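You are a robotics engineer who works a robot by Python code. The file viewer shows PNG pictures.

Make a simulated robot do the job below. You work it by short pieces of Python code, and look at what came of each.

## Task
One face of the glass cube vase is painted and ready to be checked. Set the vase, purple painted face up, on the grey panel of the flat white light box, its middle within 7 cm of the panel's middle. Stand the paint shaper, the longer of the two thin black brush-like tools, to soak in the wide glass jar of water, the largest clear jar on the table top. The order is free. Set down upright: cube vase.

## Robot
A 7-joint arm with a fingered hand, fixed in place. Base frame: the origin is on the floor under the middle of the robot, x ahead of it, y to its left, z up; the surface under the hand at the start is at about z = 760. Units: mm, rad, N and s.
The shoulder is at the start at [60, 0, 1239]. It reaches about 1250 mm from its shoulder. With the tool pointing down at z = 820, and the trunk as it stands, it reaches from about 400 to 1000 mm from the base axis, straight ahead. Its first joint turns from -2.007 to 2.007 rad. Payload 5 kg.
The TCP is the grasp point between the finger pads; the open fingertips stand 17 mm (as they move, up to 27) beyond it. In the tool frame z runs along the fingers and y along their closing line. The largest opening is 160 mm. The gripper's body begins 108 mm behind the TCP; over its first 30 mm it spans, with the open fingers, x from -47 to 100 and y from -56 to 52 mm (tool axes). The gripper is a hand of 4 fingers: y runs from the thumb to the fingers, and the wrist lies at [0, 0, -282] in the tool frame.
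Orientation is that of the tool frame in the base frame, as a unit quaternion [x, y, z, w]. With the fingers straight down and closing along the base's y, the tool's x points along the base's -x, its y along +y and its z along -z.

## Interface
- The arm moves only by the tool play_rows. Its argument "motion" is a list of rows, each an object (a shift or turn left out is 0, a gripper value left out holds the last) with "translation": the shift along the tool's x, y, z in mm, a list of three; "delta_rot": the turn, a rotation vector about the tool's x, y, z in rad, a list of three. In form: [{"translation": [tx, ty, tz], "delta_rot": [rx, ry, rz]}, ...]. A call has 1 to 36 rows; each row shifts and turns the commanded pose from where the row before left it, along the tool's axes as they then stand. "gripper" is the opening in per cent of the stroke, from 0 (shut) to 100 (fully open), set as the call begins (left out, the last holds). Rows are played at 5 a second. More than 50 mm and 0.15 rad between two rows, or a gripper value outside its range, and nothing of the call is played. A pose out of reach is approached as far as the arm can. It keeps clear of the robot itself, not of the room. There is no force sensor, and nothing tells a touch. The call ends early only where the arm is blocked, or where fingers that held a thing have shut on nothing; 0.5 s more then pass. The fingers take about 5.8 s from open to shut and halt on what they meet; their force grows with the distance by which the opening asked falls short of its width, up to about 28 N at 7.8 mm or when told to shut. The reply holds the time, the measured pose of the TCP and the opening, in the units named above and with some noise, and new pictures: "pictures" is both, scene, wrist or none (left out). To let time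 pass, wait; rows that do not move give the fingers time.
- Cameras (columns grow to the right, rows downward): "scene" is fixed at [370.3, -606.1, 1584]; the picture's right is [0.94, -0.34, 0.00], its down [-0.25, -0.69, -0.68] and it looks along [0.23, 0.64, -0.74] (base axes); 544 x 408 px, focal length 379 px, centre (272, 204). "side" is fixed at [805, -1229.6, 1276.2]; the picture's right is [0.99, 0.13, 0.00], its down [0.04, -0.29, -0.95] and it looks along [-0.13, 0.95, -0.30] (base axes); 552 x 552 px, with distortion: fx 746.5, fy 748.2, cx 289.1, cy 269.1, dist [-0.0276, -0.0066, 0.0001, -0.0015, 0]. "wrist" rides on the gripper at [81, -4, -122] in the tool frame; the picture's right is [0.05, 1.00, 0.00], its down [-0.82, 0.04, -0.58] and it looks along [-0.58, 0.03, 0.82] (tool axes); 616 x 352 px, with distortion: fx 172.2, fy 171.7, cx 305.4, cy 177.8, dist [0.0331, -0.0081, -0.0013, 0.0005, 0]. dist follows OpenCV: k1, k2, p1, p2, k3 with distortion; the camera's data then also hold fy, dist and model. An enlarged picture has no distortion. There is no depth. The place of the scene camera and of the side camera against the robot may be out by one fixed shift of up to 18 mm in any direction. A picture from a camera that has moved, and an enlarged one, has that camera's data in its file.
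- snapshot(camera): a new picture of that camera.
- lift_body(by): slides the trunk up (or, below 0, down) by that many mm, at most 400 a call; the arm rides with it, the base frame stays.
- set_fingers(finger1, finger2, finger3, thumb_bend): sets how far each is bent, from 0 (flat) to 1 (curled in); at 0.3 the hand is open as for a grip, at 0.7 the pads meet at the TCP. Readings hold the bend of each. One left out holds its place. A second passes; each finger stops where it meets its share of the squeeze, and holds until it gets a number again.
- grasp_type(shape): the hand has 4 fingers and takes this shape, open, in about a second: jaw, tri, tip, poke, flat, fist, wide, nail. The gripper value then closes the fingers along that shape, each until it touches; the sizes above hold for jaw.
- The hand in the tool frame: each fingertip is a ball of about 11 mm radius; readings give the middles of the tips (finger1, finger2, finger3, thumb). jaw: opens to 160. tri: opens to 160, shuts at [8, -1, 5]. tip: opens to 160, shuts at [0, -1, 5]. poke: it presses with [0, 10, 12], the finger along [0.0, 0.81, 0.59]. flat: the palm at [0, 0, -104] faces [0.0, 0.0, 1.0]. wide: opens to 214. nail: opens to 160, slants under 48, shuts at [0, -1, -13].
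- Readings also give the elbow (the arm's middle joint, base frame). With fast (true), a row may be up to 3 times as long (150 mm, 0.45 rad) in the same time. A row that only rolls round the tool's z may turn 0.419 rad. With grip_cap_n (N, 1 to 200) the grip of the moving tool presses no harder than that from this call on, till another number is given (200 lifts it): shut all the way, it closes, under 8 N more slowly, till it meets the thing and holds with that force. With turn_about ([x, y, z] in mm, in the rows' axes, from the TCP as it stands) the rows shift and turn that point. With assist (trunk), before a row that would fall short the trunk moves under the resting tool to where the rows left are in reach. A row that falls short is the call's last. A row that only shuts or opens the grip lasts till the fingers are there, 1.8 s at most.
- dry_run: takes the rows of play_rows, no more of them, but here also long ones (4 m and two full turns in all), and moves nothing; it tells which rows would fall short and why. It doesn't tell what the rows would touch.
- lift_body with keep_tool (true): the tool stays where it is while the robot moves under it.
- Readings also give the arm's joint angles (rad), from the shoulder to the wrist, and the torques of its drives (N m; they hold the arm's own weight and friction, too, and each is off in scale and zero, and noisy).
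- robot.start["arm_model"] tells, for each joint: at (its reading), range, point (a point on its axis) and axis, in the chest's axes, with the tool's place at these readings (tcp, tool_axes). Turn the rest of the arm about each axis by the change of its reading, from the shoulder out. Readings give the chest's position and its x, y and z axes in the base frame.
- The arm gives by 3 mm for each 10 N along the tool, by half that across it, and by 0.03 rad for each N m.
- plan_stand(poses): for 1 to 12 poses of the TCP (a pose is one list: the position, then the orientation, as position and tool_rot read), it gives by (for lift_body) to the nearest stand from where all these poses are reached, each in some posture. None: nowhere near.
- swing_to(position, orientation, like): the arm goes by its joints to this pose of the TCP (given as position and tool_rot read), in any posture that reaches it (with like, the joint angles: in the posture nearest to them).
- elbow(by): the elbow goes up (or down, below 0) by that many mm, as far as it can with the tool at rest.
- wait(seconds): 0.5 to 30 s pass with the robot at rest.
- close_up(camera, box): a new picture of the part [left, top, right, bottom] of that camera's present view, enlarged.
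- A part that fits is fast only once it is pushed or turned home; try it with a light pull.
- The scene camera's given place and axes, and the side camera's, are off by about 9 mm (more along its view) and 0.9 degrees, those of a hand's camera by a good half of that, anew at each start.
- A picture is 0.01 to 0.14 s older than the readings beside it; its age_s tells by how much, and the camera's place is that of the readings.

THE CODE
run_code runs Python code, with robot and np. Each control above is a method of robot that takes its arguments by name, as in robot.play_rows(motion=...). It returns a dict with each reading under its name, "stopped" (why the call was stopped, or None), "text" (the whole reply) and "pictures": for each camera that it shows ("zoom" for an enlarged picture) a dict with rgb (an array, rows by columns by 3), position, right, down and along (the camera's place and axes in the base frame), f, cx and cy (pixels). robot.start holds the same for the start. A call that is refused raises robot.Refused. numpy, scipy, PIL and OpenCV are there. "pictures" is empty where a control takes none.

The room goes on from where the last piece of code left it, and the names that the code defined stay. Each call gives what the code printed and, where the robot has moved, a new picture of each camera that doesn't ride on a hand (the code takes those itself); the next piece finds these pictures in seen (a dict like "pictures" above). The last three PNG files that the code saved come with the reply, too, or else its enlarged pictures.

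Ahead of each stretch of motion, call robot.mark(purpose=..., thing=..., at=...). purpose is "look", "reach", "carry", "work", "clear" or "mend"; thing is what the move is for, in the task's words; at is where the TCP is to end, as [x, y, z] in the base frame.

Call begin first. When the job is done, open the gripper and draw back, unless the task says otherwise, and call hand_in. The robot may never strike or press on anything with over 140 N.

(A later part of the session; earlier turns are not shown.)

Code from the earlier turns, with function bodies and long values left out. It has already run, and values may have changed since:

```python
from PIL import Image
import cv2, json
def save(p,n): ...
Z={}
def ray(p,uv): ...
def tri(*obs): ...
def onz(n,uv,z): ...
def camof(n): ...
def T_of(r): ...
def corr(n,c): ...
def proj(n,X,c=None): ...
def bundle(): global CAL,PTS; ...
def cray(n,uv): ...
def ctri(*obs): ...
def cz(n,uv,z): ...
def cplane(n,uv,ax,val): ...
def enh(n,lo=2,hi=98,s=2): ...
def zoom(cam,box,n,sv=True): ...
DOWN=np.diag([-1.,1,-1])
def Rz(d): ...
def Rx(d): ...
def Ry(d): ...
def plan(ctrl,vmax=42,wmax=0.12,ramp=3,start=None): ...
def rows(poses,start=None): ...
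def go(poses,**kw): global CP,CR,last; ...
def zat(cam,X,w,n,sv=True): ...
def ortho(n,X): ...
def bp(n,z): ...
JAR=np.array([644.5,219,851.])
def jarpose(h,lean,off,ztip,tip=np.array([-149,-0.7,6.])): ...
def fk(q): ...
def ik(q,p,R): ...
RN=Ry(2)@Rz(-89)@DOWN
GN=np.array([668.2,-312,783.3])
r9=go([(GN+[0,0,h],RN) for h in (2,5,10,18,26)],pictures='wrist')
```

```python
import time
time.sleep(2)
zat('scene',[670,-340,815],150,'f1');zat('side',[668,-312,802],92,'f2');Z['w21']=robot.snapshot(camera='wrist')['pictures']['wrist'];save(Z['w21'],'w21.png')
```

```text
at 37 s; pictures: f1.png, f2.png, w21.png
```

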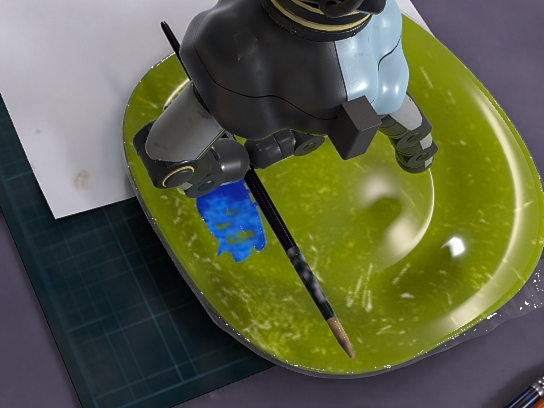

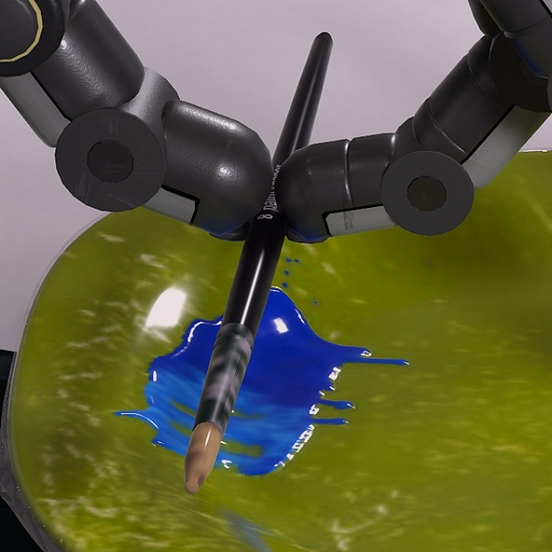

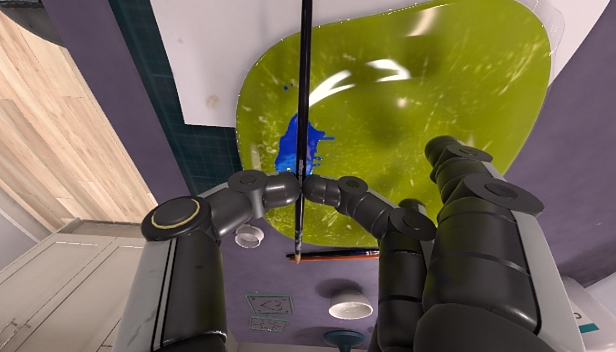

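```python
P9,R9=T_of(r9)
t,e=ctri(('f1',(353,358)),('f2',(191,490)));b,e2=ctri(('f1',(163,22)),('f2',(325,35)))
print(t,e,b,e2,R9.T@(t-P9),R9.T@(b-P9))
TIP=R9.T@(t-P9)
assert abs(TIP[0]+125)<6
A=jarpose(100,24,0,874,TIP);B=jarpose(100,24,-20,767,TIP)
carry=plan([(GN+[0,10,140],Rx(10)@RN),(A[0]+[8,-110,35],A[1]),A],vmax=36,wmax=.09,ramp=4)
for p,R in carry:print(p.round(),(p+R@TIP).round())
d=robot.dry_run(motion=rows(carry+[B]))['text'];print(d);assert d.startswith('every row')
robot.mark(purpose='carry',thing='paint shaper',at=B[0].tolist())
r10=go(carry,pictures='wrist');Z['w22']=r10['pictures']['wrist'];save(Z['w22'],'w22.png')
zat('scene',[644,225,870],110,'k1');zat('side',[644,225,860],130,'k2');
```

```text
[ 668.8 -433.5  814.3] [0.3, 0.3] [ 665.4 -206.4  815.1] [0.2, 0.2] [-123.39182386   -1.48365403   -3.27819696] [103.73322638  -2.01654244  -4.01139631]
[ 668. -311.  814.] [ 669. -435.  817.]
[ 668. -309.  828.] [ 669. -432.  827.]
[ 668. -301.  849.] [ 669. -424.  843.]
[ 667. -284.  874.] [ 668. -406.  861.]
[ 666. -259.  898.] [ 668. -380.  875.]
[ 664. -230.  917.] [ 667. -349.  885.]
[ 663. -200.  932.] [ 667. -316.  891.]
[ 661. -168.  945.] [ 666. -280.  895.]
[ 660. -135.  956.] [ 665. -244.  897.]
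[ 658. -102.  965.] [ 664. -206.  898.]
[656. -68. 972.] [ 663. -167.  898.]
[655. -35. 979.] [ 661. -128.  898.]
[653.  -1. 985.] [660. -88. 898.]
[651.  33. 990.] [658. -48. 898.]
[649.  67. 995.] [657.  -9. 897.]
[647. 101. 998.] [655.  31. 896.]
[ 645.  136. 1000.] [653.  71. 895.]
[ 643.  170. 1000.] [651. 110. 892.]
[641. 204. 998.] [649. 148. 889.]
[639. 234. 994.] [647. 180. 884.]
[638. 255. 990.] [646. 202. 879.]
[637. 268. 987.] [645. 215. 875.]
[637. 272. 985.] [644. 219. 874.]
every row is in reach
fingertips at the last pose, as now bent (base frame): [[736.0, 284.0, 906.0], [650.0, 245.0, 884.0], [741.0, 261.0, 851.0], [628.0, 239.0, 885.0]]
t: 41.9
position: [637.2, 272.4, 985.4]
tool_rot: [0.537, 0.644, 0.35, -0.418]
finger_gap: 0.0
shape: nail
bend: [0.23, 0.74, 0.22, 0.85]
fingertips: [[29.8, 100.5, 2.1], [0.1, 9.5, -10.5], [-30.2, 100.7, 1.2], [0.2, -13.5, -12.8]]
joint angles: [0.473, 1.044, 0.651, 1.878, 0.819, 0.82, -0.918]
joint torques: [-1.84, -41.22, 15.01, -2.8, 1.31, 1.89, 0.22]
elbow: [471.8, -182.3, 1462.1]
joints allow a turn about the tool's z of: [4.189, -3.316]
trunk travel left (down, up): [-594.0, 396.0]
chest position: [0.3, -0.7, 1238.7]
chest axes: [[1.0, 0.0, -0.0001], [0.0, 1.0, 0.0], [0.0001, 0.0, 1.0]]
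err [0.5 0.8 0. ] [ 0.08 -0.09  0.28] stopped None
at 42 s; pictures: scene, side, w22.png, k1.png, k2.png
```

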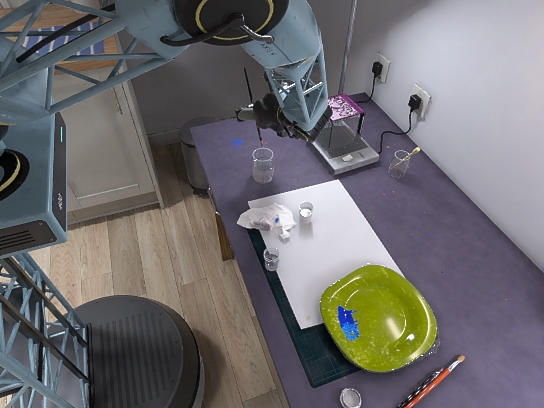

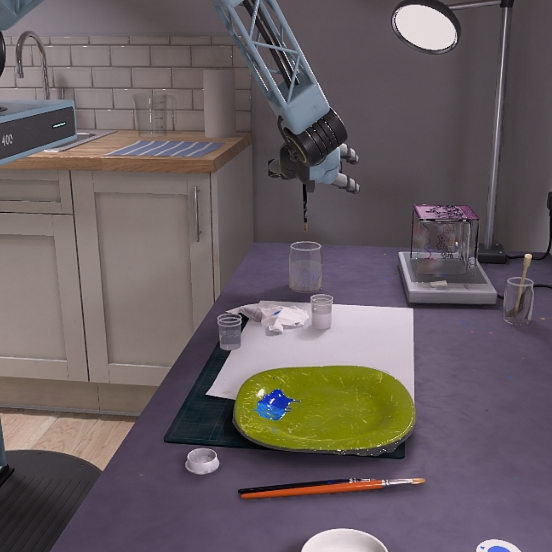

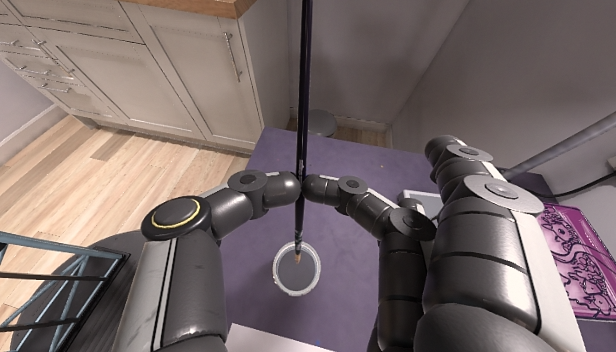

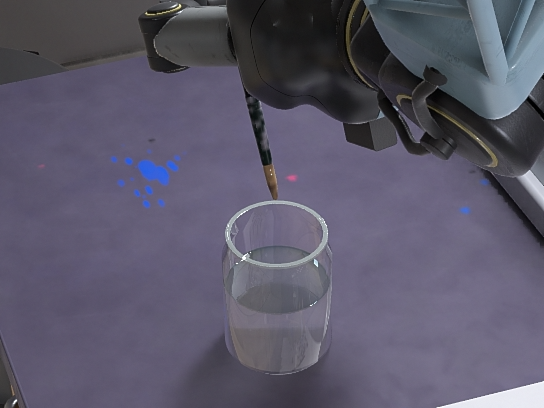

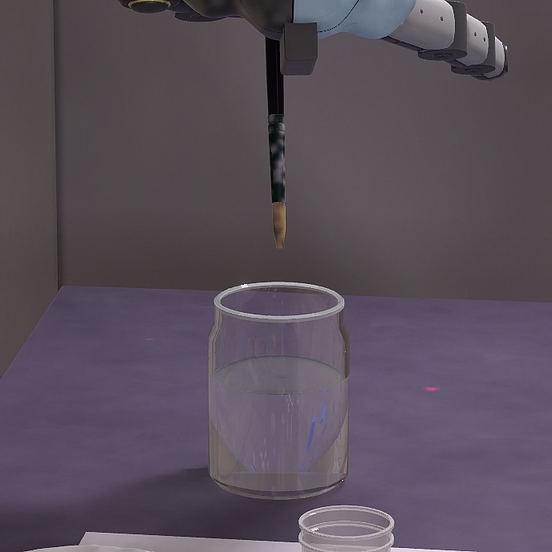

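```python
P10,R10=T_of(r10)
t,e=ctri(('k1',(276,201)),('k2',(279.5,249)),('w22',(297.5,264)));print(t,e,R10.T@(t-P10))
print(ctri(('k1',(276.5,234.5)),('k2',(279,302))))
zoom('wrist',[235,228,360,300],'w23',False)
im=np.asarray(Z['w23']['rgb']).astype('uint8').copy()
for a in np.radians(np.arange(0,360,15)):
    u=proj('w23',JAR+31*np.array([np.cos(a),np.sin(a),0]));cv2.circle(im,tuple(int(x) for x in u),1,(255,0,0),-1)
Image.fromarray(im).save('w23.png')
for nm,x in [('box on hand',(-65,0,-125)),('palm',(-50,0,-104)),('f3 base',(-43,44,-103)),('f3 tip out',(-41,125,-15)),('thumb',(-13,-14,-13))]:print(nm,(B[0]+B[1]@x).round())
```

```text
[645.5 217.8 876.4] [0.7, 0.4, 0.4] [-122.0206557    -1.78476861   -6.23090543]
(array([645.5, 219.4, 849.5]), [0.0, 0.0])
box on hand [665. 113. 870.]
palm [660. 138. 875.]
f3 base [703. 150. 881.]
f3 tip out [769. 244. 847.]
thumb [629. 233. 872.]
at 42 s; pictures: w23.png
```

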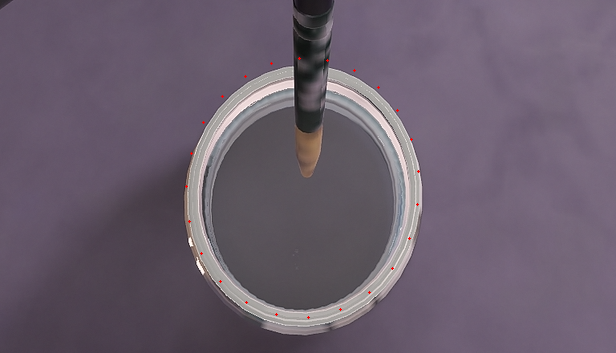

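```python
JAR=np.array([645.3,218.2,850.]);TIP=np.array([-122.7,-1.7,-5.3])
M=jarpose(100,24,-2,835,TIP);B=jarpose(100,24,-19.5,766.5,TIP)
robot.mark(purpose='carry',thing='paint shaper',at=B[0].tolist())
r11=go(plan([M,B],vmax=18,ramp=4),pictures='wrist');save(r11['pictures']['wrist'],'w22.png')
zat('scene',[644,225,850],110,'k3');zat('side',[644,225,840],110,'k4');
```

```text
t: 44.6
position: [639.7, 254.1, 877.3]
tool_rot: [0.539, 0.643, 0.351, -0.416]
finger_gap: 0.0
shape: nail
bend: [0.23, 0.74, 0.22, 0.85]
fingertips: [[29.8, 100.5, 2.1], [0.1, 9.5, -10.5], [-30.2, 100.7, 1.2], [0.2, -13.5, -12.8]]
joint angles: [0.461, 1.23, 0.585, 1.782, 0.775, 0.799, -1.014]
joint torques: [-1.53, -41.82, 14.7, -0.3, 1.19, 1.9, 0.4]
elbow: [503.9, -191.1, 1371.1]
joints allow a turn about the tool's z of: [4.189, -3.142]
trunk travel left (down, up): [-594.0, 396.0]
chest position: [0.3, -0.7, 1238.7]
chest axes: [[1.0, 0.0, -0.0001], [0.0, 1.0, 0.0], [0.0001, 0.0, 1.0]]
err [-1.2  0.9  0.9] [-0.03 -0.18 -0.05] stopped None
at 45 s; pictures: scene, side, w22.png, k3.png, k4.png
```

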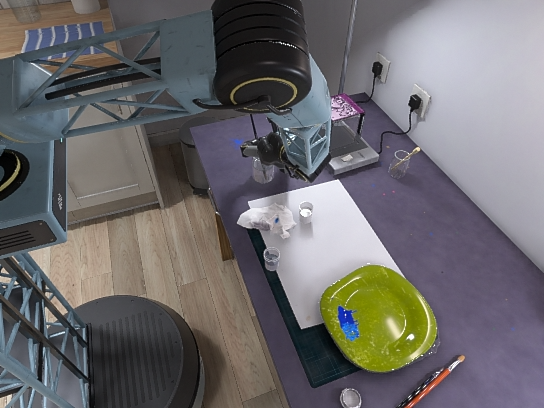

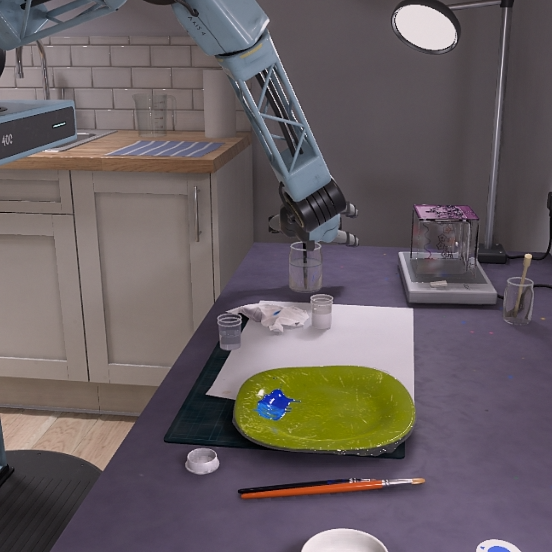

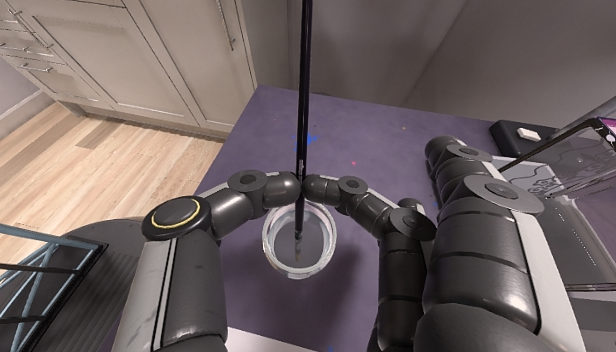

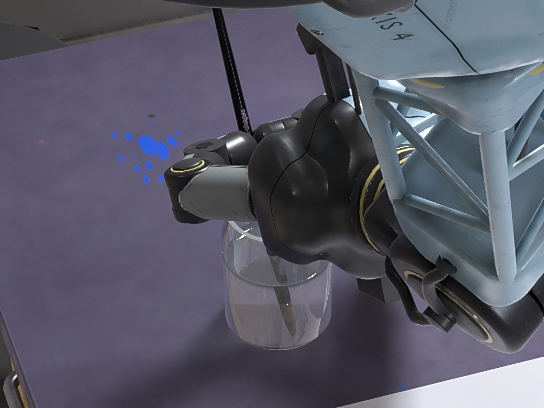

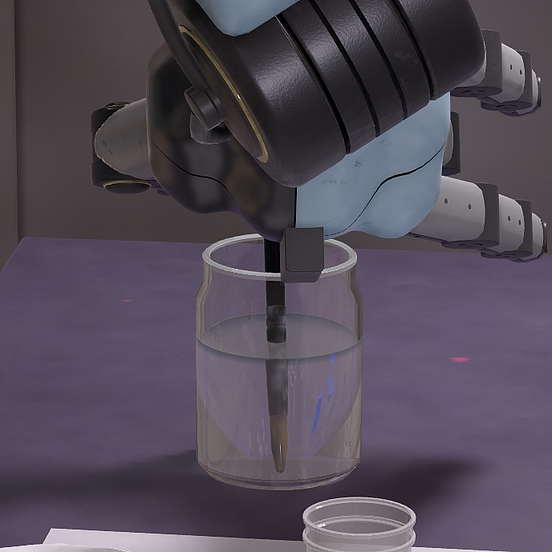

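```python
END=B[0]-B[1][:,2]*130+[0,0,70]
robot.mark(purpose='clear',thing='paint shaper',at=END.tolist())
r12=go([B],gripper=22,pictures='wrist');save(r12['pictures']['wrist'],'w22.png')
zat('side',[644,225,840],110,'k4');
```

```text
t: 46.5
position: [639.8, 254.3, 877.1]
tool_rot: [0.538, 0.644, 0.35, -0.417]
finger_gap: 34.1
shape: nail
bend: [0.02, 0.66, 0.02, 0.51]
fingertips: [[30.8, 124.1, -14.4], [0.5, 27.5, -12.5], [-29.9, 124.4, -15.0], [-0.3, -31.1, -14.2]]
joint angles: [0.459, 1.23, 0.585, 1.782, 0.773, 0.798, -1.014]
joint torques: [-1.37, -42.46, 15.05, -0.9, 1.14, 2.03, 0.16]
elbow: [503.9, -191.1, 1371.1]
joints allow a turn about the tool's z of: [4.189, -3.142]
trunk travel left (down, up): [-594.0, 396.0]
chest position: [0.4, -0.7, 1238.7]
chest axes: [[1.0, 0.0, -0.0001], [0.0, 1.0, 0.0], [0.0001, 0.0, 1.0]]
err [-1.1  1.1  0.7] [-0.03 -0.13  0.17] stopped None
at 47 s; pictures: scene, side, w22.png, k4.png
```

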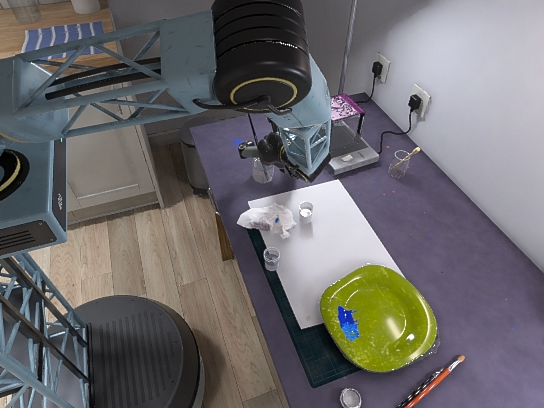

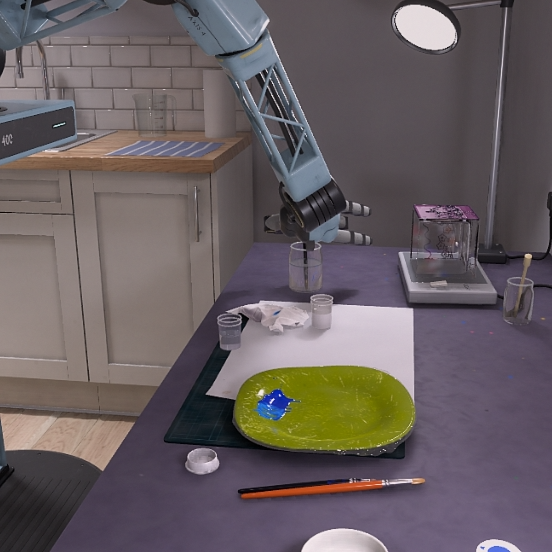

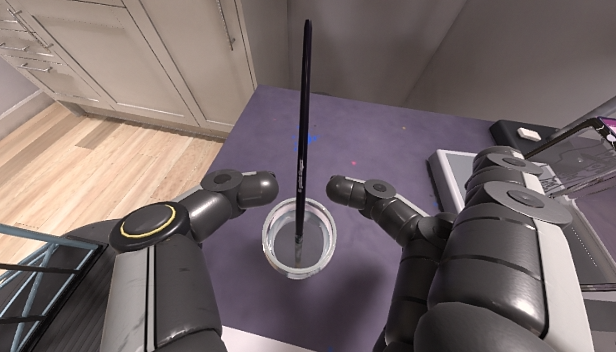

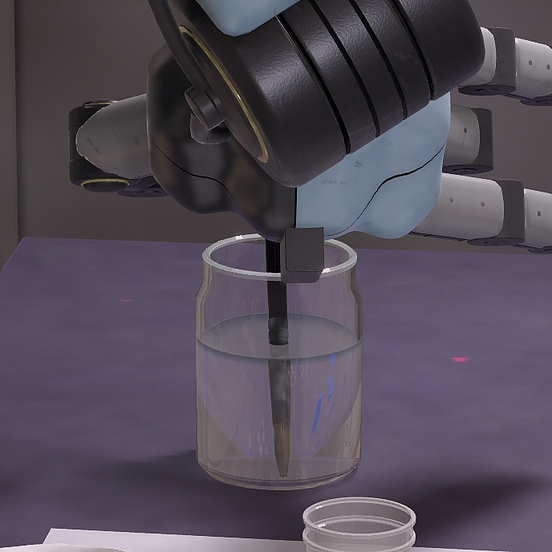

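```python
END=B[0]-B[1][:,2]*140+[0,0,85]
robot.mark(purpose='clear',thing='paint shaper',at=END.tolist())
r13=go(plan([(B[0]-B[1][:,2]*70+[0,0,10],B[1]),(END,B[1])],vmax=28,ramp=3),gripper=60,pictures='wrist');save(r13['pictures']['wrist'],'w22.png')
zoom('scene',[230,70,430,220],'z1');zoom('side',[270,150,552,340],'z2');
```

```text
t: 48.9
position: [662.5, 128.4, 1018.9]
tool_rot: [0.54, 0.642, 0.349, -0.418]
finger_gap: 95.1
shape: nail
bend: [0.02, 0.46, 0.01, 0.46]
fingertips: [[30.8, 124.1, -14.4], [-0.4, 58.3, 5.8], [-29.9, 124.4, -15.0], [0.2, -60.8, 3.9]]
joint angles: [0.602, 0.977, 0.552, 1.789, 0.702, 1.072, -0.871]
joint torques: [-1.95, -41.44, 12.45, -5.39, 1.42, 1.95, 0.19]
elbow: [430.8, -226.4, 1490.9]
joints allow a turn about the tool's z of: [4.189, -3.316]
trunk travel left (down, up): [-594.0, 396.0]
chest position: [-1.0, -0.1, 1240.2]
chest axes: [[1.0, 0.0, -0.0001], [0.0, 1.0, 0.0], [0.0001, 0.0, 1.0]]
err [-0.6  1.1  0.5] [-0.06  0.18 -0.01] stopped None
at 49 s; pictures: scene, side, w22.png, z1.png, z2.png
```

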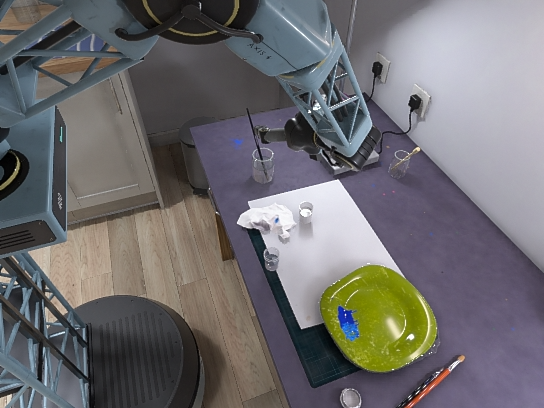

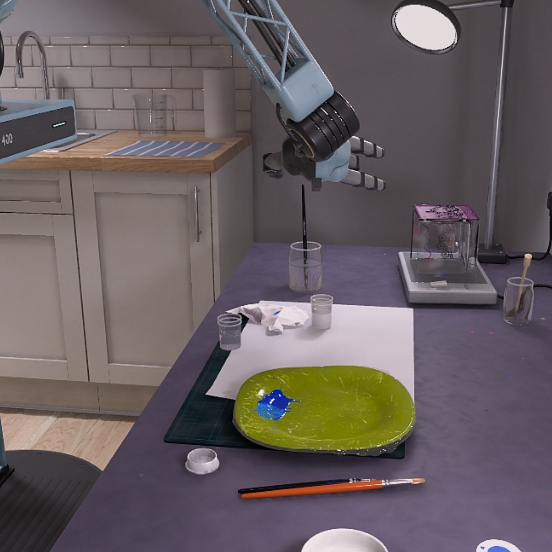

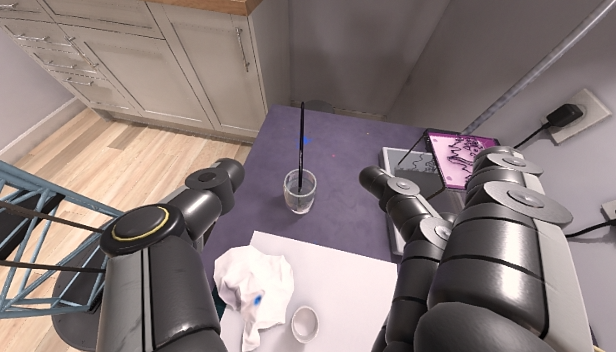

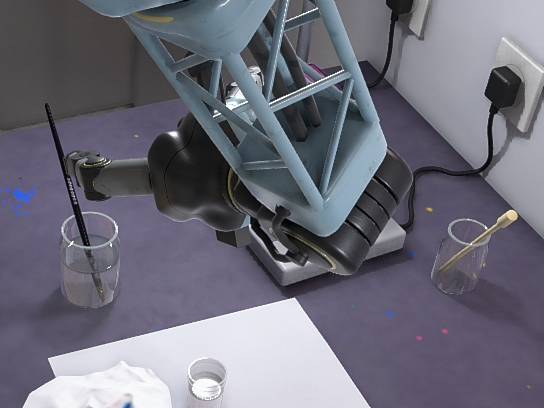

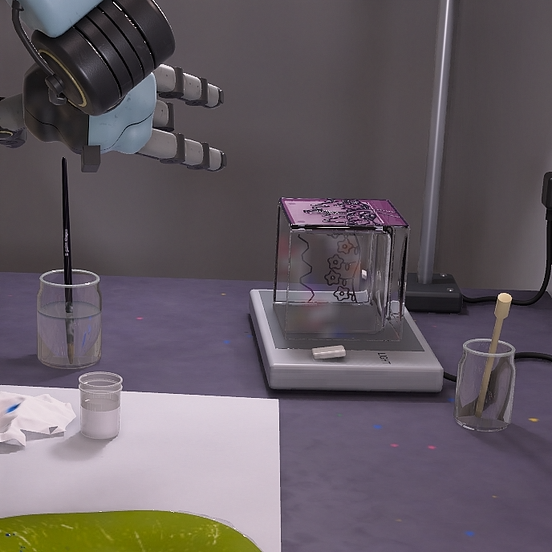

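```python
c=[cz('z2',uv,911) for uv in [(280,198),(386,200),(409,227),(291,225)]];print(c,np.mean(c,0))
PC=np.mean([PTS['p%d'%i] for i in (1,2,3,4)],0);print(PC,np.linalg.norm((np.mean(c,0)-PC)[:2]))
```

```text
[array([862.7, 354.1, 911. ]), array([977.2, 359. , 911. ]), array([988.8, 238.4, 911. ]), array([870.7, 231.6, 911. ])] [924.85  295.775 911.   ]
[927.73698417 302.37321445 790.46694425] 7.202160203362684
at 49 s; pictures: none, as the robot has not moved
```

Request:
hand_in()

```text
Handed in.
```

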